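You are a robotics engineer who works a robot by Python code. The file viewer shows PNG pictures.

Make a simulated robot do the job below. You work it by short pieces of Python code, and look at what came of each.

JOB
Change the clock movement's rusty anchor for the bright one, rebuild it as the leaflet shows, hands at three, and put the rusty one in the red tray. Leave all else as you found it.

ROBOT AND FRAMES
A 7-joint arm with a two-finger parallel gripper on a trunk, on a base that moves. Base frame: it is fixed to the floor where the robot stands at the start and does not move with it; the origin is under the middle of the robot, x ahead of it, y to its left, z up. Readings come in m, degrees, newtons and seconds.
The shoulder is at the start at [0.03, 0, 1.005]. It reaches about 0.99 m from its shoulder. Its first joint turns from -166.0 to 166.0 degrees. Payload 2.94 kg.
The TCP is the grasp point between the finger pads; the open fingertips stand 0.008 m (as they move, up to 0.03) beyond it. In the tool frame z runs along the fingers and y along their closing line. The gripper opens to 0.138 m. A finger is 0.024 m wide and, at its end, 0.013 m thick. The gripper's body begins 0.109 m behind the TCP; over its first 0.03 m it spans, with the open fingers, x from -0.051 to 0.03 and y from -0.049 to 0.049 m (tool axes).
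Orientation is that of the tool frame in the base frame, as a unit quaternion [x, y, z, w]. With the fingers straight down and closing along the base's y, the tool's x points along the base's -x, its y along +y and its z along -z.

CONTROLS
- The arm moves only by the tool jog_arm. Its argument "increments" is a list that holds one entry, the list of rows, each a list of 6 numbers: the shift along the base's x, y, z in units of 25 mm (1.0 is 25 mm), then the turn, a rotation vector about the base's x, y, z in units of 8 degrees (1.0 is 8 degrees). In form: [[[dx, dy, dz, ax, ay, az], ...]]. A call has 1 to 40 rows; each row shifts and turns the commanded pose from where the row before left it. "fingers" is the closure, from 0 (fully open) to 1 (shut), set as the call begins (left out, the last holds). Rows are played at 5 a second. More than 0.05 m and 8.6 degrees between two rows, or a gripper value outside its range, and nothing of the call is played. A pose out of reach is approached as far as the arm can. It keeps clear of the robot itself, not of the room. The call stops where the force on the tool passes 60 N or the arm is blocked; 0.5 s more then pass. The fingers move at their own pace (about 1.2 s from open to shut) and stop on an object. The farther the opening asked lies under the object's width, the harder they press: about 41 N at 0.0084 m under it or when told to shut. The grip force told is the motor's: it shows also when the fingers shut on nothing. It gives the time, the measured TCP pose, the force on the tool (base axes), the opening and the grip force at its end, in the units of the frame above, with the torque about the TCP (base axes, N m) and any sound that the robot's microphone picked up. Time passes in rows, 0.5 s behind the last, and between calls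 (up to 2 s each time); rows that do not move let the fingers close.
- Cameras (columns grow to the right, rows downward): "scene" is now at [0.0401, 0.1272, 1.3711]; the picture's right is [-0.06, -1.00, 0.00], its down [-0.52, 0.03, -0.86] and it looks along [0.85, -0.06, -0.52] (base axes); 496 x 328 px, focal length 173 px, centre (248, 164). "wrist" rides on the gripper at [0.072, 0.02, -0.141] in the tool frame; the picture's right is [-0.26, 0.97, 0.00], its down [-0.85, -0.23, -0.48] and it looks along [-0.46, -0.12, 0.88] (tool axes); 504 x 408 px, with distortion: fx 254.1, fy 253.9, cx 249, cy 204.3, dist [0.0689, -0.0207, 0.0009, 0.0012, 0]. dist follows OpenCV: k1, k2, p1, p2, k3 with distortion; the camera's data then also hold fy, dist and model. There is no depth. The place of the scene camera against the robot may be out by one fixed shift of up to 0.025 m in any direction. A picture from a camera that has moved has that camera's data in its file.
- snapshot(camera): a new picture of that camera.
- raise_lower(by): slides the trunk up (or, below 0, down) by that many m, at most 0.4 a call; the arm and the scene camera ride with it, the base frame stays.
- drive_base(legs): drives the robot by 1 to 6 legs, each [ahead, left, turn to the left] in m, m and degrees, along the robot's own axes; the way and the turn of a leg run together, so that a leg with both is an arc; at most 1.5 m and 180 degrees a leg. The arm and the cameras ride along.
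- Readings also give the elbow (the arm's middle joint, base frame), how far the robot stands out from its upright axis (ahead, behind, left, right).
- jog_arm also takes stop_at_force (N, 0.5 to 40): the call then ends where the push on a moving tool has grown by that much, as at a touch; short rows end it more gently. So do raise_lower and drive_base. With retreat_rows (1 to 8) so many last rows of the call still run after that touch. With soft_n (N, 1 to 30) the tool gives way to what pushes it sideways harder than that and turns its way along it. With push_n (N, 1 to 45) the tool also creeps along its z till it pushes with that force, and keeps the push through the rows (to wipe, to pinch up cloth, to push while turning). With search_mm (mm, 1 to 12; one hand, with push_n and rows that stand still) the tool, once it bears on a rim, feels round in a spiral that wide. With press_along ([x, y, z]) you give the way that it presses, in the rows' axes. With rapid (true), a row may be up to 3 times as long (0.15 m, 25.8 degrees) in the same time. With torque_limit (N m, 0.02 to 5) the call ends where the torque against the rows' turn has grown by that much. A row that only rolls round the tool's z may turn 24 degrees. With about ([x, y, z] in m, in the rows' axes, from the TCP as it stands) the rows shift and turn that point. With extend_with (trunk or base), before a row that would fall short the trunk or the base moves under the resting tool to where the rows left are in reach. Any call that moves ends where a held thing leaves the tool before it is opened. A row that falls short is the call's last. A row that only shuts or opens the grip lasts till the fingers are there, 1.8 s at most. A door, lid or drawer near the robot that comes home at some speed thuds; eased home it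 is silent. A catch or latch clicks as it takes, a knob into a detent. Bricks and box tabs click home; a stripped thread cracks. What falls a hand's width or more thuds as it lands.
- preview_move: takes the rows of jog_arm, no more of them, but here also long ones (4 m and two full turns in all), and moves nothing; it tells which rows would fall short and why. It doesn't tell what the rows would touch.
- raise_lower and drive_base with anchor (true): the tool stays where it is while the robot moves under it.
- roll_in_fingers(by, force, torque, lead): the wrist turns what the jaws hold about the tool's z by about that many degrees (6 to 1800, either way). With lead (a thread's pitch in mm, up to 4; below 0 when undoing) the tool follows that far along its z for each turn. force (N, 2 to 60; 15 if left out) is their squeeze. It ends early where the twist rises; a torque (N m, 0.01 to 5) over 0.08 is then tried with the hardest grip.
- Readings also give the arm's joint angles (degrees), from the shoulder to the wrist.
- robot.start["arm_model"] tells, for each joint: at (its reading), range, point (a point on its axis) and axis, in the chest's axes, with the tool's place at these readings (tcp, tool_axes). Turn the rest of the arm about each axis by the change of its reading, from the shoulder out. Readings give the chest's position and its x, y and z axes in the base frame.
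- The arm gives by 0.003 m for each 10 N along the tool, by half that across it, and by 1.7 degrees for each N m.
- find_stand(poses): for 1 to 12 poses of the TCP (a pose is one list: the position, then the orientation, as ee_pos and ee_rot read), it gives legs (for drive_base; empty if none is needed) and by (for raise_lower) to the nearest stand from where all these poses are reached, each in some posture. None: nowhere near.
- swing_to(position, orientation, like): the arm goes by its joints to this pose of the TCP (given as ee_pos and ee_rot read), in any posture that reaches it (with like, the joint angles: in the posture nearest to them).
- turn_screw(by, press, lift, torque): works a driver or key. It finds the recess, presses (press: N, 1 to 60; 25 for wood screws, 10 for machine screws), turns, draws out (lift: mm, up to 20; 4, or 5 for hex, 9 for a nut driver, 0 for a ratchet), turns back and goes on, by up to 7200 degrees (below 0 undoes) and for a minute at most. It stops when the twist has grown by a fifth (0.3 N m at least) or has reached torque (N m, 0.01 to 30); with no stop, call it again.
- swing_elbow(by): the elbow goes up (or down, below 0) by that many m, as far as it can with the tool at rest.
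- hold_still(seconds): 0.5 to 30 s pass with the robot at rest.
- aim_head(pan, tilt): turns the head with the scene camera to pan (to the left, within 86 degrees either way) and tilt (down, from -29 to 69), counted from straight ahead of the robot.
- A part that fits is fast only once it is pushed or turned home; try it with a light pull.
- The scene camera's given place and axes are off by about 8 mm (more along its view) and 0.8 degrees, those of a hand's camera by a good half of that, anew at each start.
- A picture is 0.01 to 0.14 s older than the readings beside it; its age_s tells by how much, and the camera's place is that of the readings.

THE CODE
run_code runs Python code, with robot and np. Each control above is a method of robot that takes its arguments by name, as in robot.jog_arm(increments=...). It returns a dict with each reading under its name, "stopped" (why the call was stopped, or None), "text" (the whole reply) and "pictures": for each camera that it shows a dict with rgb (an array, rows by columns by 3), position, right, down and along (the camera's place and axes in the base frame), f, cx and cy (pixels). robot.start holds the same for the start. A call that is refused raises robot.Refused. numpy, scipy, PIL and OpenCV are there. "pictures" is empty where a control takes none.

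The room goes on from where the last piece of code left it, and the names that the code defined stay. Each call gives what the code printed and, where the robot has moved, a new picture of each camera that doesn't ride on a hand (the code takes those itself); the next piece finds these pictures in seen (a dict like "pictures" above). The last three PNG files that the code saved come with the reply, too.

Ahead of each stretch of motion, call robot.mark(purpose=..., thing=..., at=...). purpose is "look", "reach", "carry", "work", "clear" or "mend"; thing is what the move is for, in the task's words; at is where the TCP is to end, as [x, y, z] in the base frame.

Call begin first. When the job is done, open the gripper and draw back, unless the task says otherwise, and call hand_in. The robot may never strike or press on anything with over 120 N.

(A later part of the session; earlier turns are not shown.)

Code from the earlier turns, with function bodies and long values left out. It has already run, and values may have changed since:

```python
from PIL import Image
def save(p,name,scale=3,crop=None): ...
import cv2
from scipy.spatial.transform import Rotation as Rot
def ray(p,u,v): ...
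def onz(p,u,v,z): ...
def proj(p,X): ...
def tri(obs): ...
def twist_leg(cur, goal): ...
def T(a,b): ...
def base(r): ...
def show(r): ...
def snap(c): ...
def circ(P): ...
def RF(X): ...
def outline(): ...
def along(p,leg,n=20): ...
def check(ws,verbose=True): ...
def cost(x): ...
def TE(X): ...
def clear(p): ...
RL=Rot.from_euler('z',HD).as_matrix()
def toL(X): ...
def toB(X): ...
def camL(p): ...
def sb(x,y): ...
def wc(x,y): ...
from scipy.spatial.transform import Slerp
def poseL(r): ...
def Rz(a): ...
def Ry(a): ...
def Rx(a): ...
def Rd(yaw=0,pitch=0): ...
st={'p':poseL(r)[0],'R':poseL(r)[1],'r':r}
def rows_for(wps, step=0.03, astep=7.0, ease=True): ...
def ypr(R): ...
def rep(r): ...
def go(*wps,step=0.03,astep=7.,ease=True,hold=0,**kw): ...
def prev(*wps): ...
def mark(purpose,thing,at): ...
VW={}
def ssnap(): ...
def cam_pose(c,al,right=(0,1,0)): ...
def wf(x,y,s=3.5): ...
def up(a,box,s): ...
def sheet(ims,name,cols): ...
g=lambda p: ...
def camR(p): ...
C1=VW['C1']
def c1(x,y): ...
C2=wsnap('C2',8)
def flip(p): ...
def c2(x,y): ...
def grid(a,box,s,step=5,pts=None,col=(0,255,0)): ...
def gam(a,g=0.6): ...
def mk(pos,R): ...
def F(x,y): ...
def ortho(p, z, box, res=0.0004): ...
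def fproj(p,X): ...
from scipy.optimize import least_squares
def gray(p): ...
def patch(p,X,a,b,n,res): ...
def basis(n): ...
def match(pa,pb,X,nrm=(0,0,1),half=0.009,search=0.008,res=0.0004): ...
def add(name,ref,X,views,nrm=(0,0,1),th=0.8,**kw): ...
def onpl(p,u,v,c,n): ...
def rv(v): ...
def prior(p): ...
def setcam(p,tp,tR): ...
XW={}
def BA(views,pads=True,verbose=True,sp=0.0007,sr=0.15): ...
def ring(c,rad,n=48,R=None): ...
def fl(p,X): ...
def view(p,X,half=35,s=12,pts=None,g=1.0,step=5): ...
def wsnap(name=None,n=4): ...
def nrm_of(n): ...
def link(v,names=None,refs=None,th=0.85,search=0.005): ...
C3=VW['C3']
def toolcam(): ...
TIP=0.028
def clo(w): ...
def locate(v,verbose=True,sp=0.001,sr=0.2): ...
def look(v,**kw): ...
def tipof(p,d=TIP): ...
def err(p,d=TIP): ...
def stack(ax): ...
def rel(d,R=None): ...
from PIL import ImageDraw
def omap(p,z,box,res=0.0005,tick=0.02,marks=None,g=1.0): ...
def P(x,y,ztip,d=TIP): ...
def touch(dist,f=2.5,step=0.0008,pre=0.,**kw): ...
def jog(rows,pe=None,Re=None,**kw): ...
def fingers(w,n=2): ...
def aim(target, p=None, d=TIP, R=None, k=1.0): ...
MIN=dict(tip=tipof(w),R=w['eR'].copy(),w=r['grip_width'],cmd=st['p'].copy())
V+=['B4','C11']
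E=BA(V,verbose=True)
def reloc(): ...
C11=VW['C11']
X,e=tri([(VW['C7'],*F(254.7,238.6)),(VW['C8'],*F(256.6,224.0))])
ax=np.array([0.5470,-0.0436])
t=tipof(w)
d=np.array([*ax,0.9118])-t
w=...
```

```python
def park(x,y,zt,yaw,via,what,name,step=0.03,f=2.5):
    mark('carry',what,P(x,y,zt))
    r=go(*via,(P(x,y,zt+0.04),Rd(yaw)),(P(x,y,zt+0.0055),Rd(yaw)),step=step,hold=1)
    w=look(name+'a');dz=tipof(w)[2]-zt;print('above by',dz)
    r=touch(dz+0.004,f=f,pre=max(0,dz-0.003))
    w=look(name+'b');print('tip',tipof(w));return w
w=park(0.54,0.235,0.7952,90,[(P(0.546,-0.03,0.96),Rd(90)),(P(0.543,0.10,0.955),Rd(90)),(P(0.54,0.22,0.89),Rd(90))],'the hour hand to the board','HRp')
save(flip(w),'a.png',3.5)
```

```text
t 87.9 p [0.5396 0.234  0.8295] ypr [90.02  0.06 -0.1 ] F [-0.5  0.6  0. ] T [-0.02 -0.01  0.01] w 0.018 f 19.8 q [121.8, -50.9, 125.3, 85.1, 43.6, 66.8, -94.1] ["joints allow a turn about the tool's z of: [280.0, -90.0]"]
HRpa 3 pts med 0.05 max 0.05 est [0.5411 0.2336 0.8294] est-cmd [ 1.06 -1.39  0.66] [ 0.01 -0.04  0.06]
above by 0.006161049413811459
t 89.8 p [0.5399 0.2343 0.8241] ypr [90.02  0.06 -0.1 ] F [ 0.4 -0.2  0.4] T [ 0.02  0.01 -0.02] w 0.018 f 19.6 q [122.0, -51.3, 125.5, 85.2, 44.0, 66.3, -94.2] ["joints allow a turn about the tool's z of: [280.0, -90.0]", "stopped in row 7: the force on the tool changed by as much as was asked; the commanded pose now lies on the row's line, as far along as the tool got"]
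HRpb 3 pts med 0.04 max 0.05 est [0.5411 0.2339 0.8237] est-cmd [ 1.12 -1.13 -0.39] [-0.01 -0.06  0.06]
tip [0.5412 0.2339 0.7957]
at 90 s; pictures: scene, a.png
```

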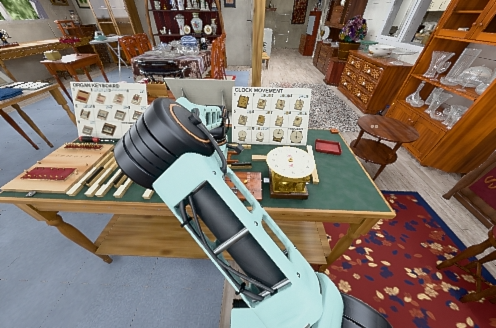

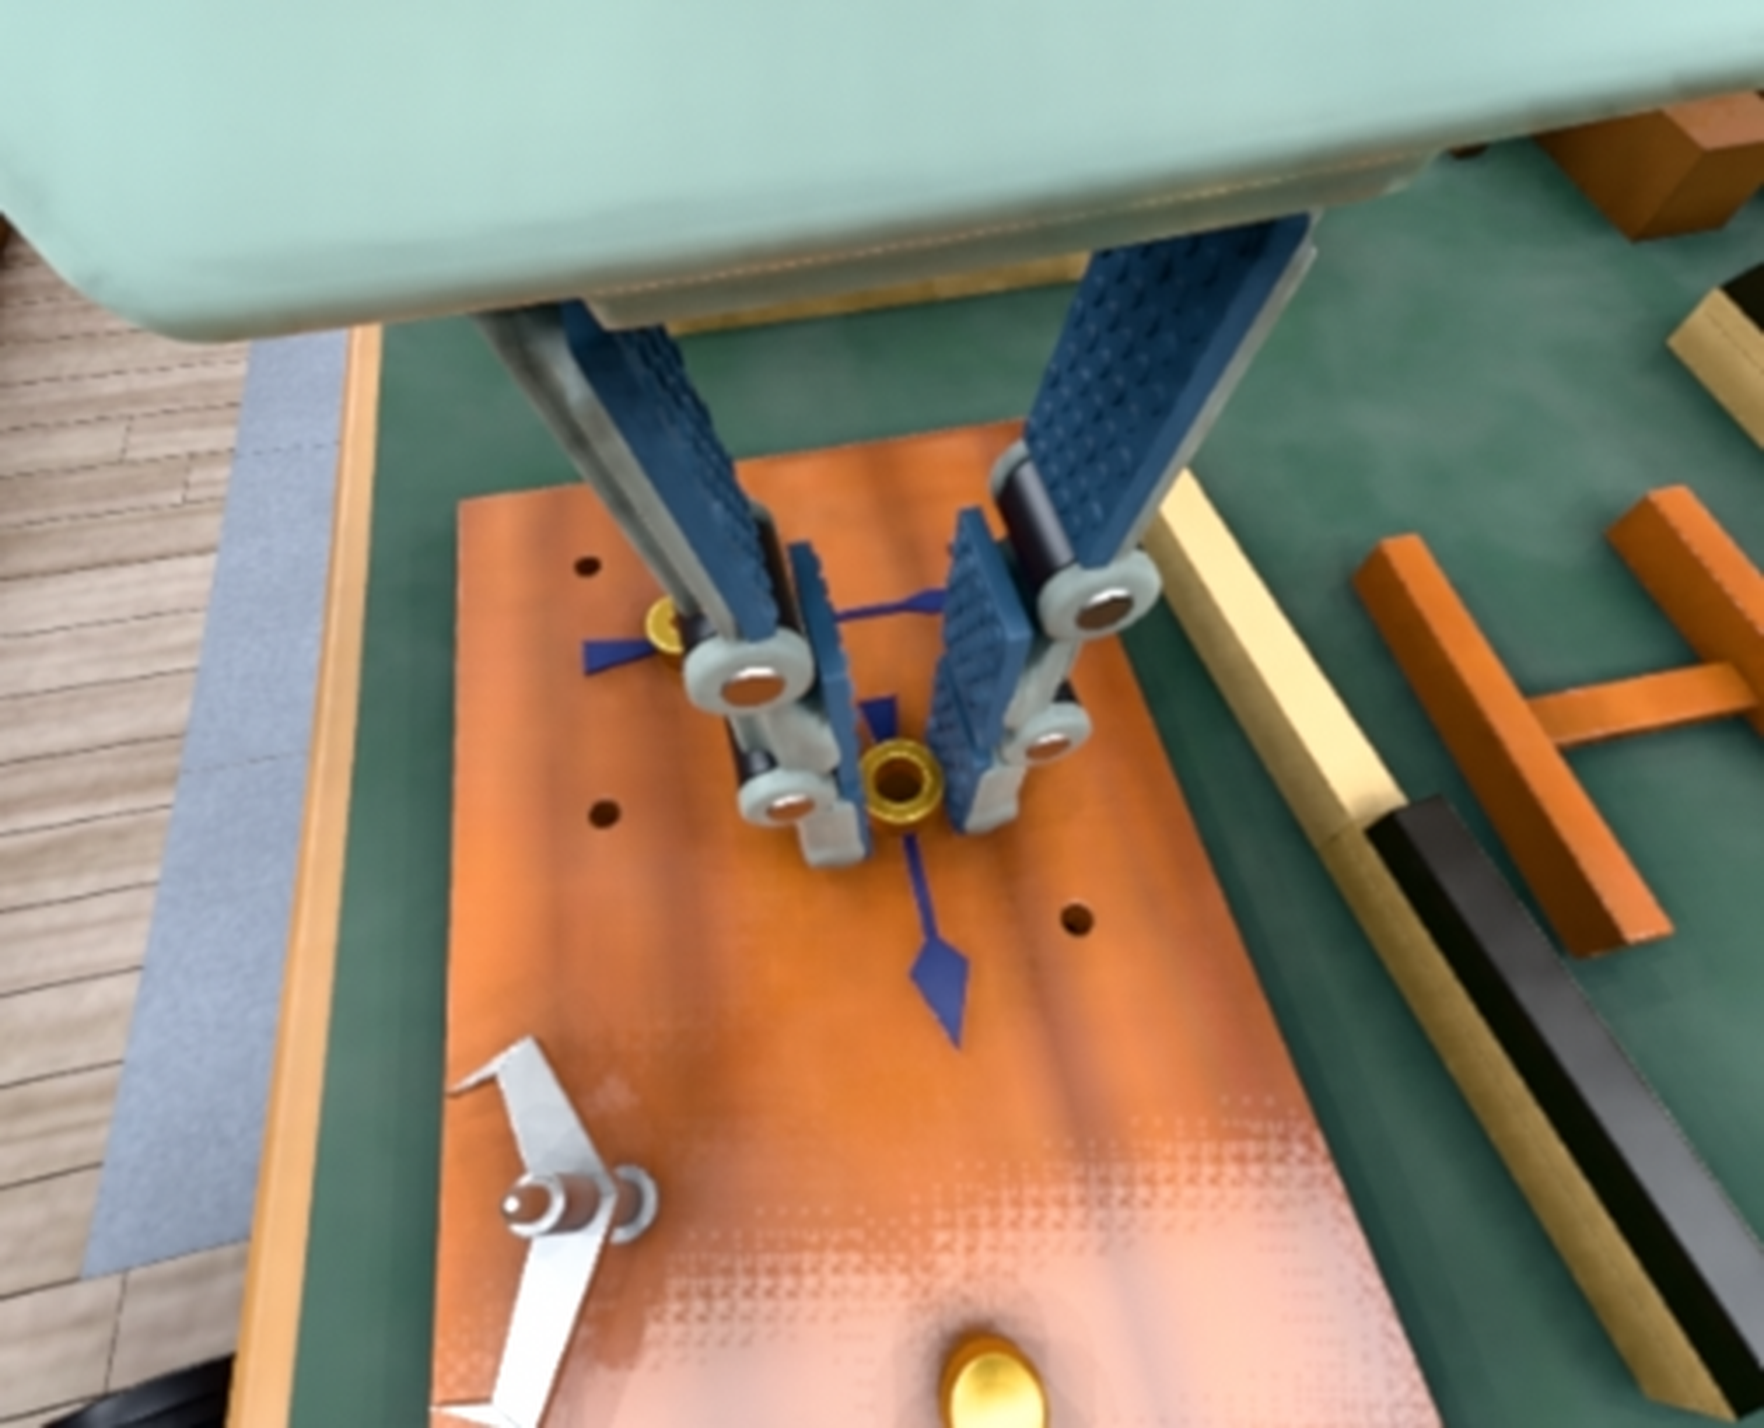

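```python
sheet([view(VW['C14'],[*ax,0.908],18,22,None,0.8),view(VW['C2'],[*ax,0.908],18,22,None,0.8),view(VW['C14'],[*ax,0.908],18,22,[ring([*ax,0.9046],0.0105,36),ring([*ax,0.9076],0.009,36)],0.8),view(VW['C2'],[*ax,0.908],18,22,[ring([*ax,0.9046],0.0105,36),ring([*ax,0.9076],0.009,36)],0.8)],'a.png',2)
grid(gam(flip(VW['B1']),0.7),(340,20,504,310),5).save('b.png')
grid(gam(flip(VW['C2']),0.7),(80,350,430,408),5).save('c.png')
```

```text
at 90 s; pictures: a.png, b.png, c.png
```

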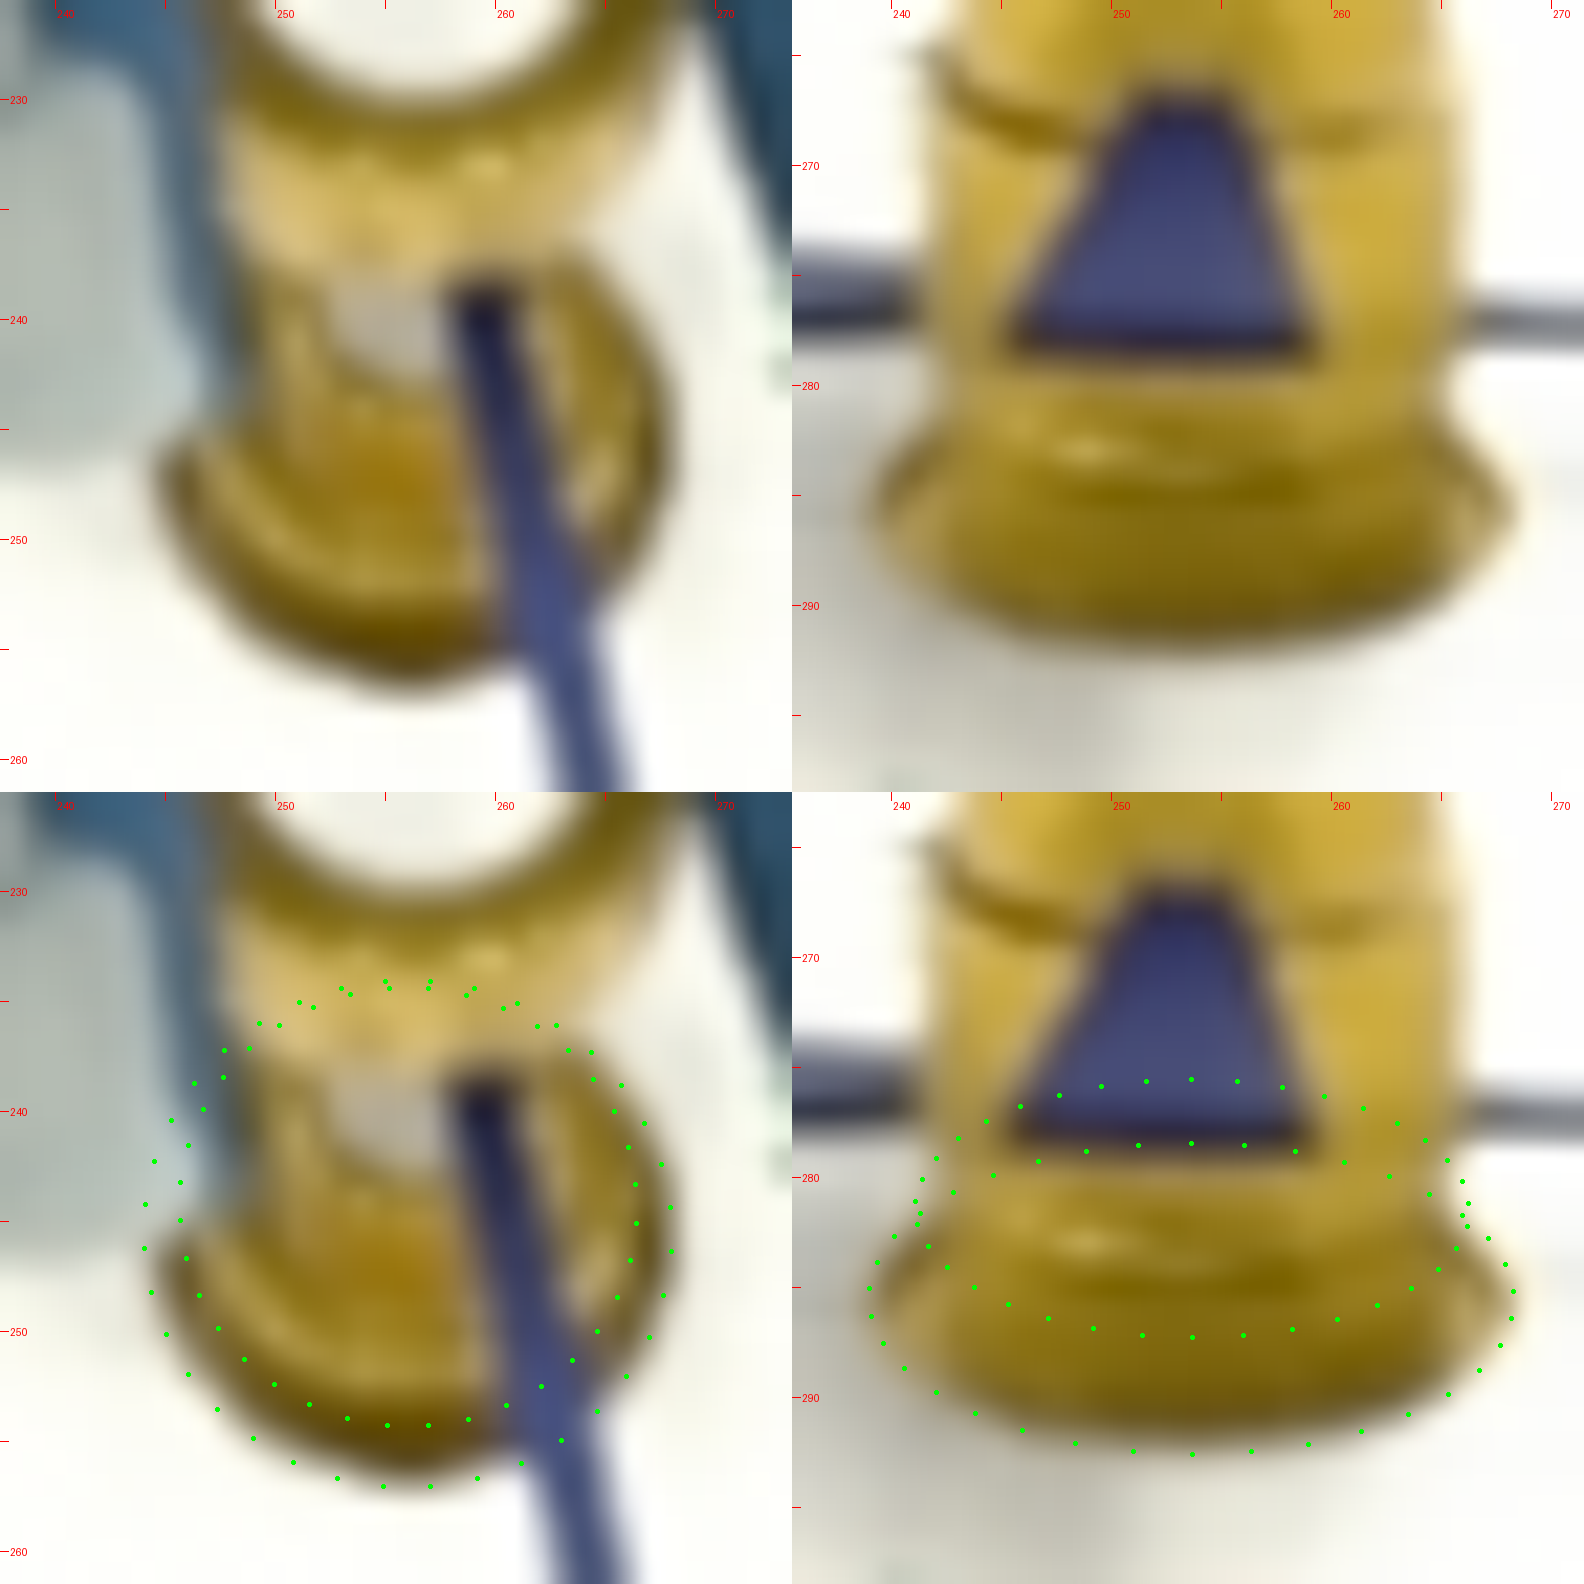

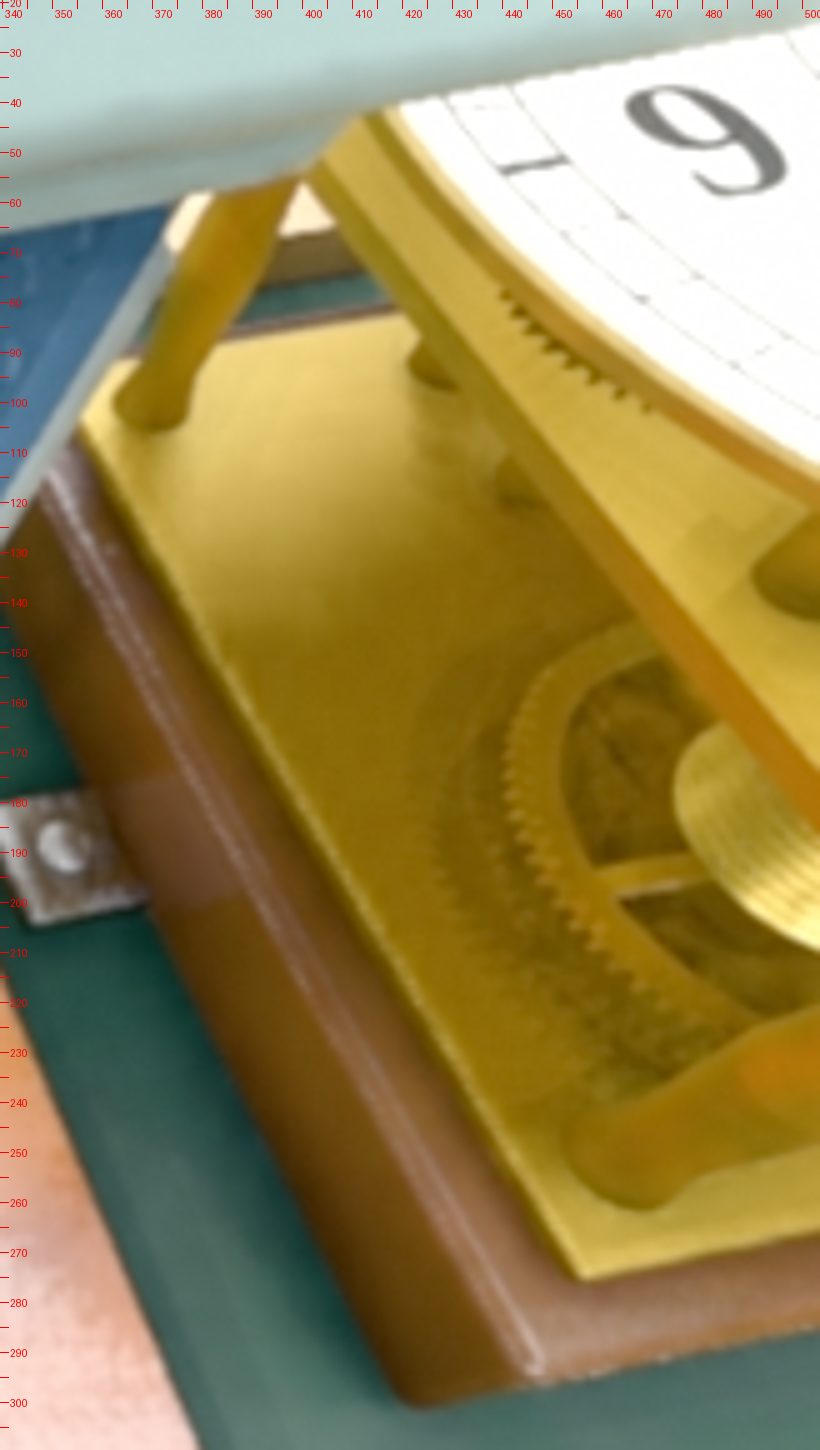

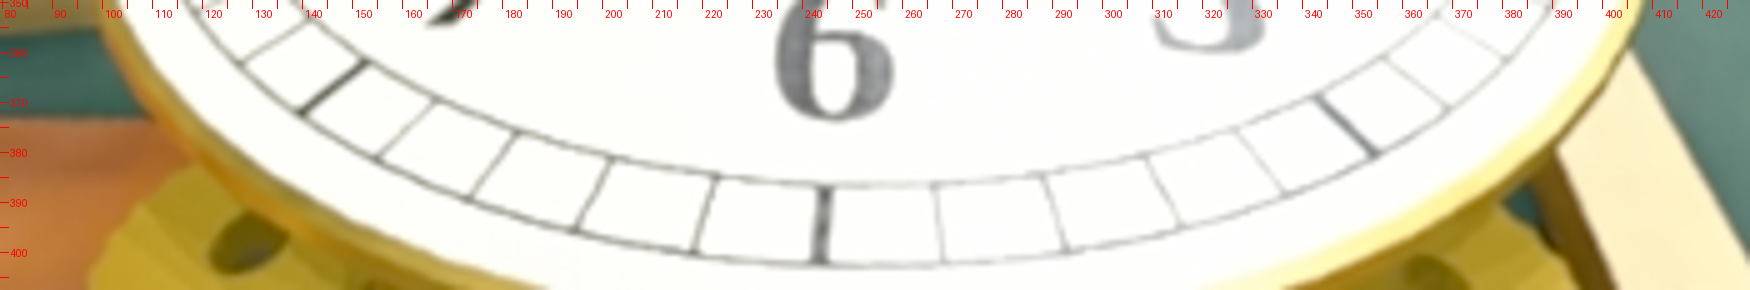

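```python
AM=robot.start['arm_model'];q0=np.array(AM['at']);PTS=np.array(AM['point']);AX=np.array(AM['axis']);AX/=np.linalg.norm(AX,axis=1)[:,None];RNG=np.array(AM['range'])
TA=np.array(AM['tool_axes']).T
def fk(q,zc=1.0045):
    R=np.eye(3);t=np.zeros(3);J=[]
    for i in range(7):
        J.append(R@PTS[i]+t+[0,0,zc]);Ri=rv(AX[i]*np.radians(q[i]-q0[i]));t=t+R@(PTS[i]-Ri@PTS[i]);R=R@Ri
    return R@np.array(AM['tcp'])+t+[0,0,zc],R@TA,np.array(J)
p,R,J=fk(st['r']['joint angles']);print(p,ypr(R),st['p'])
def ik(p,R,qs,wq=0.0005):
    def res(q):
        a,b,_=fk(q);return np.r_[(a-p)*100,Rot.from_matrix(b@R.T).as_rotvec()*20,(q-qs)*wq]
    o=least_squares(res,np.clip(qs,RNG[:,0]+1,RNG[:,1]-1),bounds=(RNG[:,0],RNG[:,1]));return o.x,np.linalg.norm(o.fun[:6])
def Rh(hd,up=1):
    z=np.array([np.cos(np.radians(hd)),np.sin(np.radians(hd)),0]);y=np.array([0,0,up*1.]);return np.stack([np.cross(y,z),y,z],1)
rng=np.random.default_rng(0)
for name,(c,hd,z) in dict(pick=(ax,85,0.903),park=(np.array([0.50,-0.29]),25,0.804)).items():
    R=Rh(hd);p=np.array([*c,z])-R[:,2]*0.098;S=[]
    for k in range(30):
        q,e=ik(p,R,rng.uniform(RNG[:,0],RNG[:,1])*0.7)
        if e<0.02:S.append(q)
    print(name,p)
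    for q in sorted(S,key=lambda q:-fk(q)[2][3][2])[:12]: print('  ',np.round(q),'elbow',np.round(fk(q)[2][3],2))
```

```text
[0.5416 0.2338 0.825 ] [89.9153  0.109  -0.1739] [0.54   0.235  0.8241]
pick [ 0.5385 -0.1412  0.903 ]
   [ 42.  69.   3.  62.  63. 115. -46.] elbow [ 0.29 -0.23  1.1 ]
   [  42.   69.    3.   62. -117. -115.  134.] elbow [ 0.29 -0.23  1.1 ]
   [  42.   69.    3.   62. -117. -115.  134.] elbow [ 0.29 -0.23  1.1 ]
   [  42.   69.    3.   62. -117. -115.  134.] elbow [ 0.29 -0.23  1.1 ]
   [  42.   69.    3.   62. -117. -115.  134.] elbow [ 0.29 -0.23  1.1 ]
   [ 43.  69.   6.  62.  61. 114. -45.] elbow [ 0.29 -0.24  1.1 ]
   [  48.   70.   15.   62. -125. -110.  138.] elbow [ 0.27 -0.25  1.1 ]
   [ 48.  70.  16.  62.  54. 109. -42.] elbow [ 0.27 -0.26  1.1 ]
   [  50.   70.   20.   62. -129. -108.  139.] elbow [ 0.26 -0.26  1.1 ]
   [ 57.  73.  34.  62.  41. 103. -35.] elbow [ 0.24 -0.29  1.08]
   [ 63.  78.  48.  62.  29.  98. -29.] elbow [ 0.22 -0.31  1.05]
   [ 63.  79.  49.  62.  28.  98. -28.] elbow [ 0.21 -0.31  1.05]
park [ 0.4112 -0.3314  0.804 ]
   [ 68.  64.  -6. 100. -94. -97. 105.] elbow [ 0.15 -0.32  1.13]
   [  65.   65.  -10.  100.  -92. -100.  105.] elbow [ 0.17 -0.31  1.13]
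   [ 94.  68.  26. 100.  65.  73. -69.] elbow [ 0.02 -0.35  1.11]
   [ 50.  70. -29. 100. 101. 115. -74.] elbow [ 0.24 -0.28  1.1 ]
   [ 50.  70. -29. 100. 101. 115. -74.] elbow [ 0.24 -0.28  1.1 ]
   [  50.   70.  -29.  100.  -79. -115.  106.] elbow [ 0.24 -0.28  1.1 ]
   [  50.   70.  -29.  100.  -79. -115.  106.] elbow [ 0.24 -0.28  1.1 ]
   [  50.   70.  -29.  100.  -79. -115.  106.] elbow [ 0.24 -0.28  1.1 ]
   [ 98.  70.  30. 100.  61.  70. -67.] elbow [ 0.   -0.35  1.1 ]
   [100.  71.  33. 100.  59.  67. -66.] elbow [-0.01 -0.35  1.09]
   [ -76.  -74. -142.  100. -126.  -64.  117.] elbow [-0.03 -0.35  1.08]
   [ -69.  -81. -132.  100.   41.   56.  -55.] elbow [-0.08 -0.34  1.04]
at 90 s; pictures: none, as the robot has not moved
```

```python
HDG=85.
Rp=Rh(HDG);zc=Rp[:,2];pre=np.array([*ax,0.9035])-zc*(0.093+0.035+TIP);print(pre)
def mid(Ra,Rb,t): return Slerp([0,1],Rot.from_matrix(np.array([Ra,Rb])))(t).as_matrix()
R0_=Rd(90)
way=[(P(0.54,0.235,0.85),R0_),(P(0.54,0.17,0.95),R0_),(np.array([0.535,0.0,1.02]),mid(R0_,Rp,0.3)),(np.array([0.533,-0.17,0.99]),mid(R0_,Rp,0.7)),(pre+[0,-0.01,0.03],mid(R0_,Rp,0.95)),(pre,Rp)]
prev(*way)
qt,e=ik(pre,Rp,np.array([57,73,34,62,41,103,-35.]));print(qt,e,fk(qt)[2][3])
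qa,e=ik(P(0.54,0.2,0.93),R0_,np.array(st['r']['joint angles']));print(qa)
for s in np.linspace(0,1,11):
    p,R,J=fk(qa+(qt-qa)*s);print(np.round(p,3),np.round(R[:,2],2),np.round(J[3],2))
```

```text
[ 0.5334 -0.199   0.9035]
would fall short: row 9, 10, 11, 12, 13, 14, 15, 16, 17, 18, 19 (row 9: joint 1, 6 at its end (1 is at the shoulder); short by 0.018 m and 5.0 degrees; another posture of the arm reaches the last pose; with extend_with the robot looks for a place from which the rows are in reach)
[ 56.829   79.16    32.9873  46.6493  40.2478 112.0602 -30.4689] 4.763611760323264e-05 [ 0.2419 -0.2903  1.044 ]
[122.2288 -41.7255 118.8867  78.7426  36.2507  80.2329 -92.8443]
[0.54  0.2   0.958] [ 0.  0. -1.] [0.19 0.2  1.26]
[0.534 0.206 1.095] [ 0.17  0.15 -0.97] [0.14 0.16 1.31]
[0.512 0.179 1.213] [ 0.29  0.32 -0.9 ] [0.1  0.1  1.35]
[0.485 0.121 1.301] [ 0.37  0.48 -0.8 ] [0.07 0.03 1.36]
[0.465 0.041 1.349] [ 0.4   0.63 -0.67] [ 0.06 -0.05  1.36]
[ 0.46  -0.047  1.356] [ 0.4   0.75 -0.53] [ 0.06 -0.12  1.34]
[ 0.471 -0.129  1.32 ] [ 0.37  0.84 -0.4 ] [ 0.09 -0.19  1.31]
[ 0.492 -0.191  1.248] [ 0.32  0.91 -0.28] [ 0.12 -0.24  1.26]
[ 0.517 -0.225  1.147] [ 0.26  0.95 -0.17] [ 0.16 -0.28  1.19]
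[ 0.534 -0.227  1.029] [ 0.18  0.98 -0.08] [ 0.2  -0.3   1.12]
[ 0.533 -0.199  0.904] [ 0.09  1.   -0.  ] [ 0.24 -0.29  1.04]
at 90 s; pictures: scene
```

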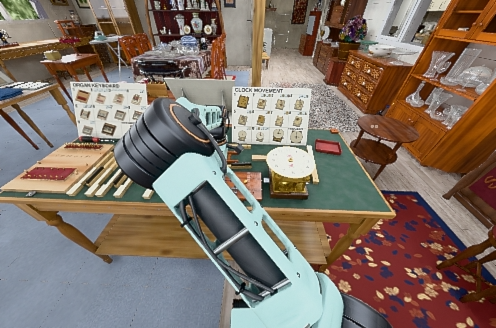

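```python
mark('clear','the hour hand',P(0.54,0.235,0.85))
r=fingers(0.028,1);w=look('HRpc')
HDG=78.;Rp=Rh(HDG);zc=Rp[:,2];pre=np.array([*ax,0.9035])-zc*(0.093+0.03+TIP)
hi=pre+[-0.02,0,0.13];Rhi=mid(Rd(90),Rp,0.75)
qt,e=ik(pre,Rp,np.array([62,75,36,55,41,100,-35.]));print(qt,e)
qh,e=ik(hi,Rhi,qt);print(qh,e,fk(qh)[2][3])
mark('reach','the dial, by its rim',pre)
r=go((P(0.54,0.235,0.85),Rd(90)),(P(0.52,0.20,0.94),Rd(90)),(np.array([0.47,0.15,1.05]),Rd(90)),step=0.04,fingers=clo(0.022))
def swing(p,R,like=None):
    kw={} if like is None else dict(like=[float(x) for x in like])
    r=robot.swing_to(position=[float(x) for x in toB(p)],orientation=[float(x) for x in Rot.from_matrix(RL@R).as_quat()],**kw)
    st['r']=r
    if r['stopped']: st['p'],st['R']=poseL(r)
    else: st['p'],st['R']=np.array(p,float),R
    rep(r);return r
try:
    r=swing(hi,Rhi,qh)
    prev((pre,Rp))
except robot.Refused as ex: print('refused',ex)
w=look('D0');save(flip(w),'a.png',3)
```

```text
t 90.4 p [0.5398 0.2344 0.8241] ypr [90.02  0.06 -0.1 ] F [ 0.1 -0.   0.7] T [ 0.01  0.03 -0.01] w 0.0282 f 0.2 q [121.9, -51.3, 125.5, 85.2, 44.0, 66.3, -94.2] ['mean force: [0.03, 0.09, 0.33]', "joints allow a turn about the tool's z of: [280.0, -90.0]"]
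HRpc 4 pts med 0.06 max 0.06 est [0.541  0.2339 0.8238] est-cmd [ 1.01 -1.12 -0.34] [ 0.04 -0.12  0.02]
[ 64.9225  72.4938  35.2526  65.1544  39.9016 100.4733 -36.1655] 1.6325879526615696e-05
[ 61.5509  63.3077  50.4471  49.8733  20.8102 115.     -36.0411] 0.00021542736154938803 [ 0.211  -0.2788  1.1467]
t 92.7 p [0.4688 0.1483 1.0493] ypr [90.02  0.12 -0.2 ] F [ 0.6 -0.2  0.2] T [-0.01 -0.03  0.01] w 0.0221 f 0.0 q [110.3, -26.1, 108.5, 86.9, 24.9, 84.6, -92.2] ["joints allow a turn about the tool's z of: [290.0, -90.0]"]
t 96.7 p [ 0.4954 -0.1914  1.0329] ypr [10.57 16.04 70.74] F [-0.7  0.4 -0.1] T [-0.01  0.    0.02] w 0.0224 f 0.0 q [61.8, 64.0, 52.0, 49.3, 19.8, 115.1, -35.0] 
every row is in reach
D0 9 pts med 0.06 max 0.34 est [ 0.4954 -0.1906  1.033 ] est-cmd [-0.23  0.68 -0.53] [ 0.04  0.01 -0.06]
at 97 s; pictures: scene, a.png
```

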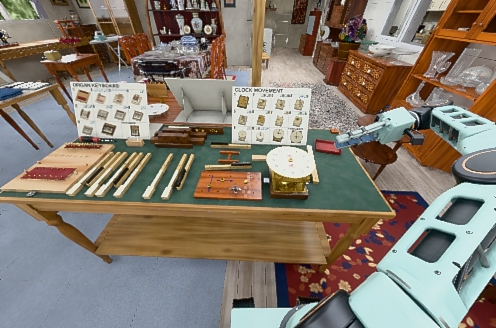

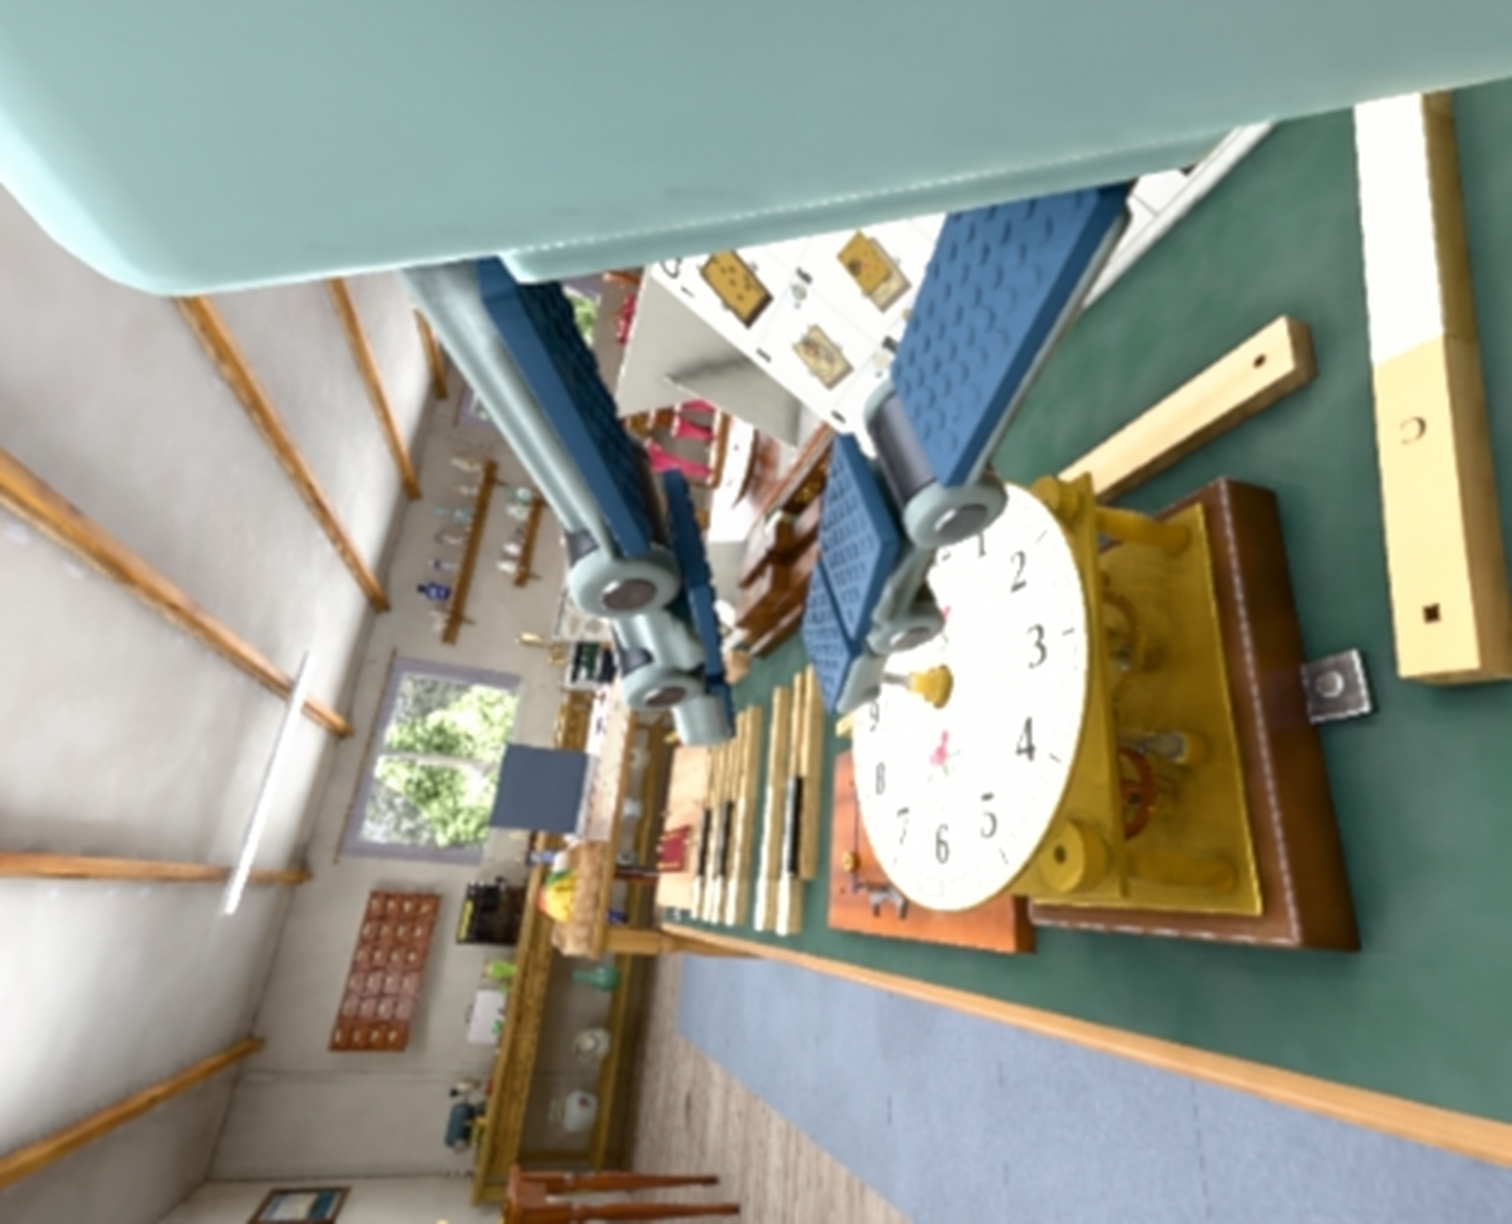

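```python
r=go((pre+[-0.005,-0.003,0.05],mid(Rhi,Rp,0.7)),(pre,Rp),step=0.02,astep=4,hold=1)
w=look('D1');print('tip',tipof(w))
def upright(p,z=(0,0,1)):
    # rotate the picture by a multiple of 90 so that up is up
    zz=np.array(z,float);a,b=zz@p['right'],zz@p['down']
    k=(2 if b>0 else 0) if abs(b)>abs(a) else (1 if a>0 else 3)
    return np.rot90(p['rgb'],k)
def virt(p,c,half=(0.1,0.06),res=0.00025,g=0.8,pts=None,upv=(0,0,1)):
    # level virtual view through the point c
    c=np.array(c,float);d=c-p['position'];d/=np.linalg.norm(d);a=np.cross(d,upv);a/=np.linalg.norm(a);b=np.cross(d,a)
    U,Vv=np.meshgrid(np.arange(-half[0],half[0],res),np.arange(-half[1],half[1],res))
    uv=fproj(p,c+U.reshape(-1,1)*a+Vv.reshape(-1,1)*b).reshape(*U.shape,2).astype(np.float32)
    im=Image.fromarray(gam(cv2.remap(np.asarray(p['rgb'],np.float32),uv[...,0],uv[...,1],cv2.INTER_CUBIC),g).astype(np.uint8))
    q=dict(position=p['position'],right=a,down=b,along=d,f=np.linalg.norm(c-p['position'])/res,cx=half[0]/res,cy=half[1]/res)
    if pts is not None:
        dr=ImageDraw.Draw(im)
        for X,Y in fproj(q,np.vstack(pts)): dr.ellipse([X-1.5,Y-1.5,X+1.5,Y+1.5],fill=(0,255,0))
    return im,q
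im,qD1=virt(w,[*ax,0.875],(0.15,0.11),0.0002);im.save('a.png')
im,qD0=virt(VW['D0'],[*ax,0.875],(0.13,0.12),0.0002);im.save('b.png')
```

```text
t 99.4 p [ 0.5137 -0.1896  0.9041] ypr [-12.13  -0.07  90.09] F [-0.2 -0.1 -1. ] T [0.01 0.02 0.02] w 0.0224 f 0.0 q [69.9, 76.3, 46.3, 65.4, 31.2, 96.7, -31.0] ["joints allow a turn about the tool's z of: [220.0, -180.0]"]
D1 14 pts med 0.16 max 4.80 est [ 0.5155 -0.1906  0.904 ] est-cmd [-0.13  0.69  0.54] [ 0.07 -0.23 -0.1 ]
tip [ 0.5213 -0.1632  0.9041]
at 99 s; pictures: scene, a.png, b.png
```

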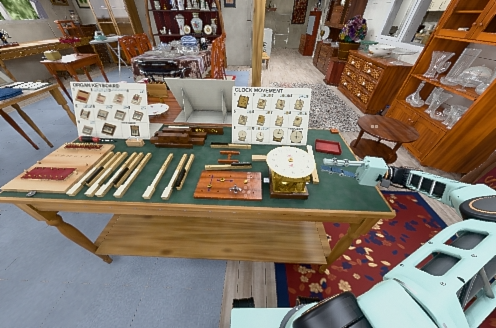

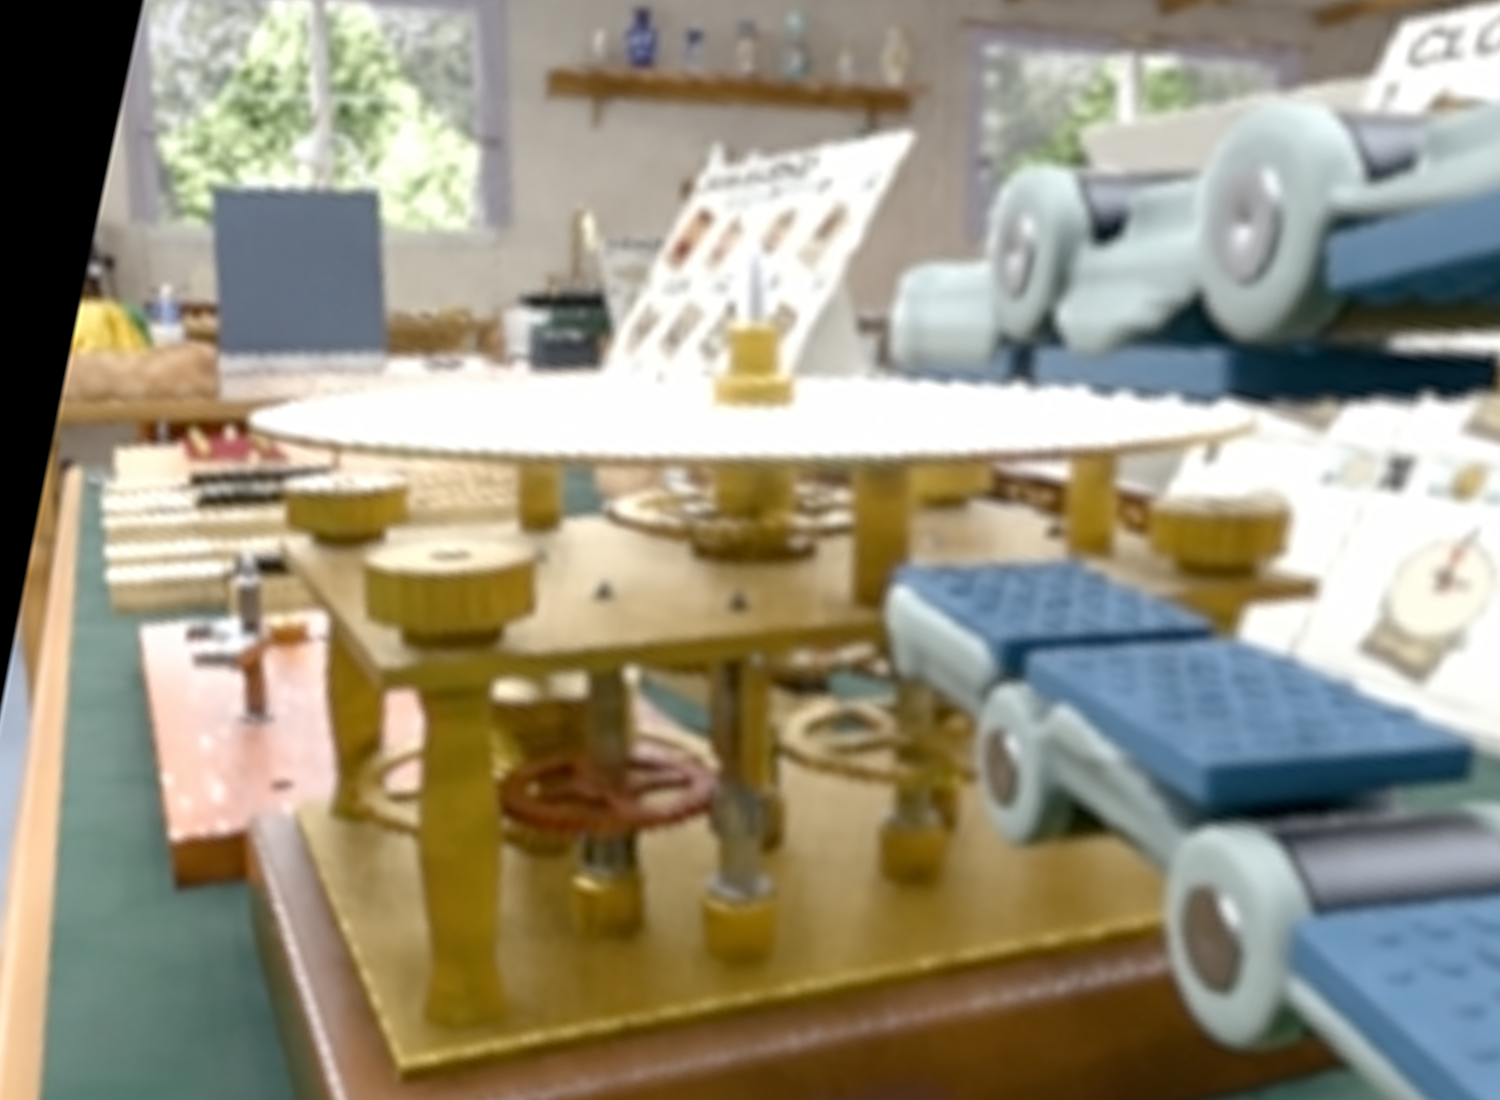

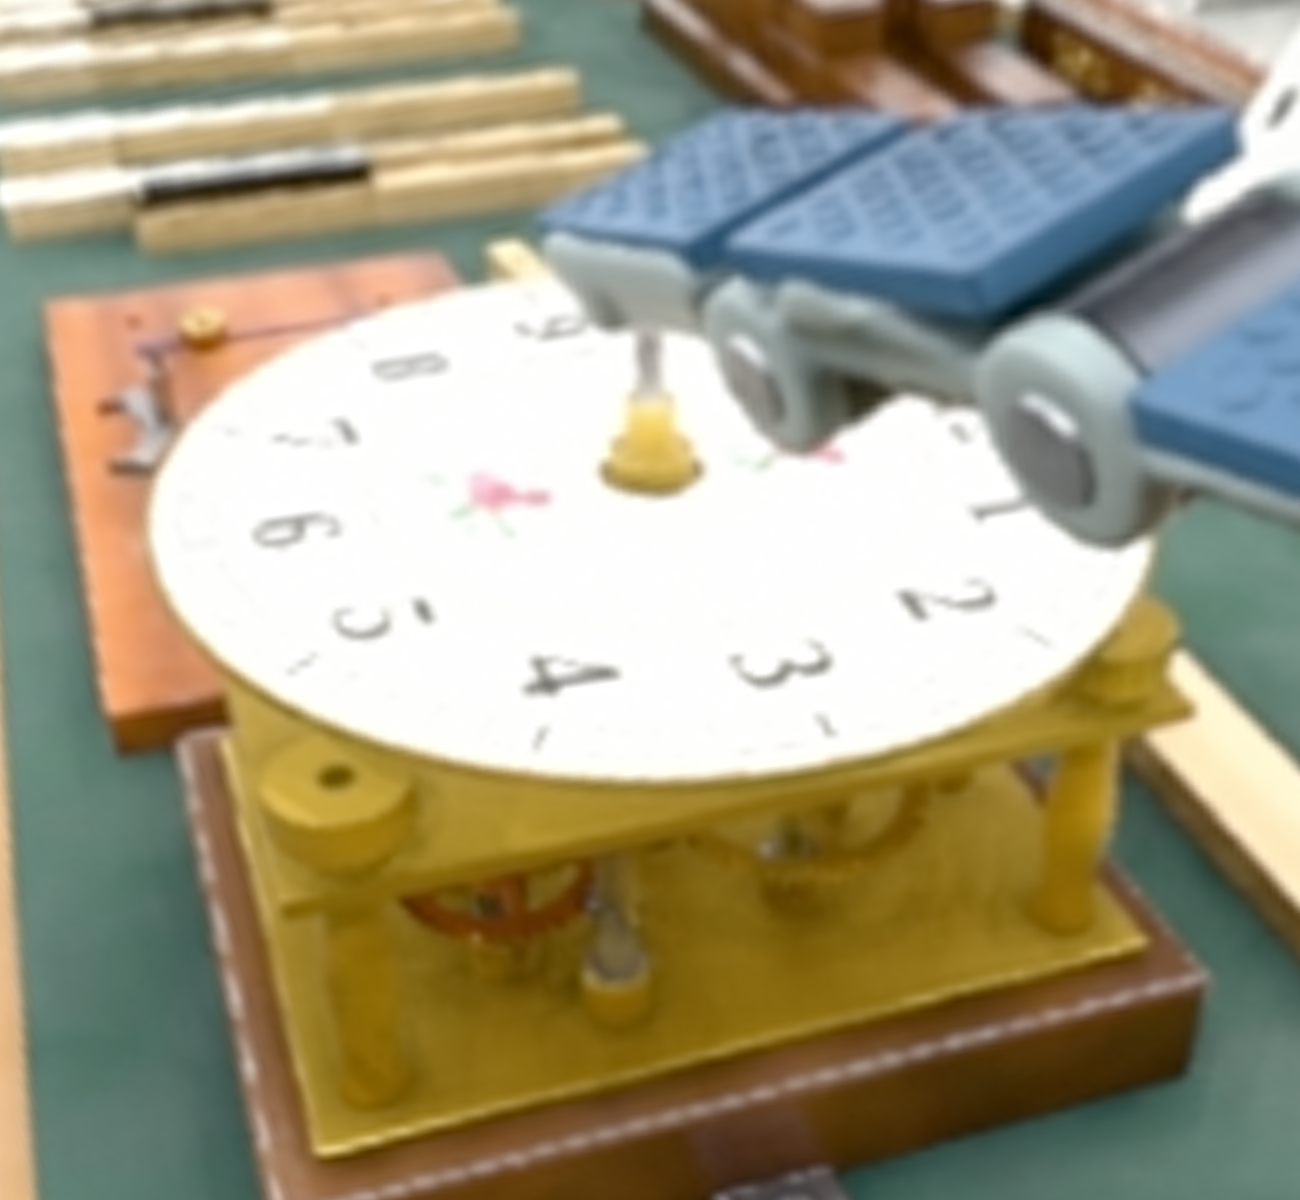

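```python
for n,a,b in [('plateNR top',(383,672),(281,903)),('plateFR top',(1313,582),(1192,712)),('backNR',(402,1070),(320,1153)),('nutNR hole',(450,555),(336,777)),('pipe top',(753,327),(651,400)),('bush',(740,895),(617,975))]:
    print(n,tri([(qD1,*a),(qD0,*b)]))
zp=0.878
for n,uv in dict(footR=(880,600),footFar=(1092,549),footL=(540,527),piv1=(603,594),piv2=(738,603),piv3=(1055,532),nutNL=(345,538),nutFR=(1218,568),nutNR=(450,636)).items():
    print(n,[onz(qD1,*uv,z) for z in (0.876,0.878)])
im,_=virt(w,[0.53,-0.12,0.9],(0.08,0.035),0.0001,1.0,[ring([*ax,0.9046],0.093,120)]);im.save('a.png')
```

```text
plateNR top (array([ 0.4607, -0.1018,  0.872 ]), [0.0005, 0.0005])
plateFR top (array([ 0.6272, -0.1132,  0.8737]), [0.0001, 0.0001])
backNR (array([ 0.4613, -0.1007,  0.8104]), [0.0005, 0.0005])
nutNR hole (array([ 0.4736, -0.0912,  0.8865]), [0.0005, 0.0005])
pipe top (array([ 0.5477, -0.0429,  0.9192]), [0.0002, 0.0002])
bush (array([ 0.5222, -0.0909,  0.8239]), [0.0003, 0.0003])
footR [array([ 0.5417, -0.104 ,  0.876 ]), array([ 0.5366, -0.1128,  0.878 ])]
footFar [array([ 0.6056, -0.077 ,  0.876 ]), array([ 0.5979, -0.0869,  0.878 ])]
footL [array([ 0.5167, -0.0019,  0.876 ]), array([ 0.5126, -0.0149,  0.878 ])]
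piv1 [array([ 0.5027, -0.0797,  0.876 ]), array([ 0.4991, -0.0895,  0.878 ])]
piv2 [array([ 0.5197, -0.0963,  0.876 ]), array([ 0.5155, -0.1054,  0.878 ])]
piv3 [array([ 0.6126, -0.0556,  0.876 ]), array([ 0.6045, -0.0663,  0.878 ])]
nutNL [array([0.4757, 0.0006, 0.876 ]), array([ 0.4733, -0.0125,  0.878 ])]
nutFR [array([ 0.6128, -0.1044,  0.876 ]), array([ 0.6048, -0.1132,  0.878 ])]
nutNR [array([ 0.4713, -0.1006,  0.876 ]), array([ 0.469 , -0.1095,  0.878 ])]
at 99 s; pictures: a.png
```

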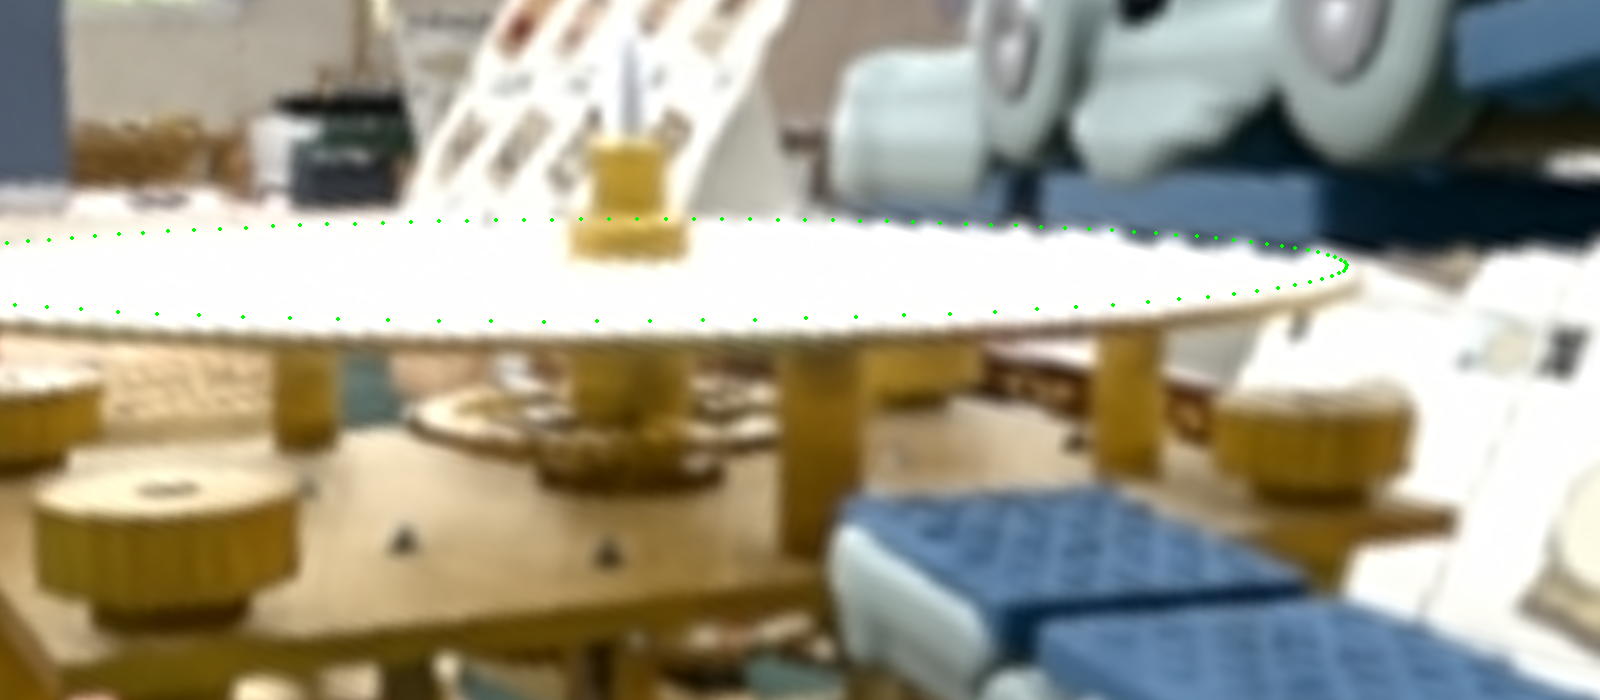

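```python
tg=np.array([*ax,0.9032])-zc*0.065
pgd=aim(tg,R=Rp);print(pgd)
r=go((pgd,Rp),step=0.01,hold=1,fingers=clo(0.014),stop_at_force=6)
w=look('D2');print('tip',tipof(w))
im,_=virt(w,[0.53,-0.12,0.9],(0.08,0.04),0.0001,1.0,[ring([*ax,0.9046],0.093,120)]);im.save('a.png')
```

```text
[ 0.5277 -0.1352  0.9026]
t 102.2 p [ 0.5269 -0.1363  0.9027] ypr [-12.13  -0.07  90.09] F [ 0.2 -0.9 -0.4] T [0.   0.01 0.01] w 0.0144 f 0.0 q [69.0, 73.7, 47.5, 75.1, 32.9, 88.4, -33.7] ["joints allow a turn about the tool's z of: [220.0, -180.0]"]
D2 12 pts med 0.10 max 0.23 est [ 0.5276 -0.1354  0.9034] est-cmd [-0.16 -0.15  0.77] [ 0.07 -0.19 -0.11]
tip [ 0.5335 -0.108   0.9034]
at 102 s; pictures: scene, a.png
```

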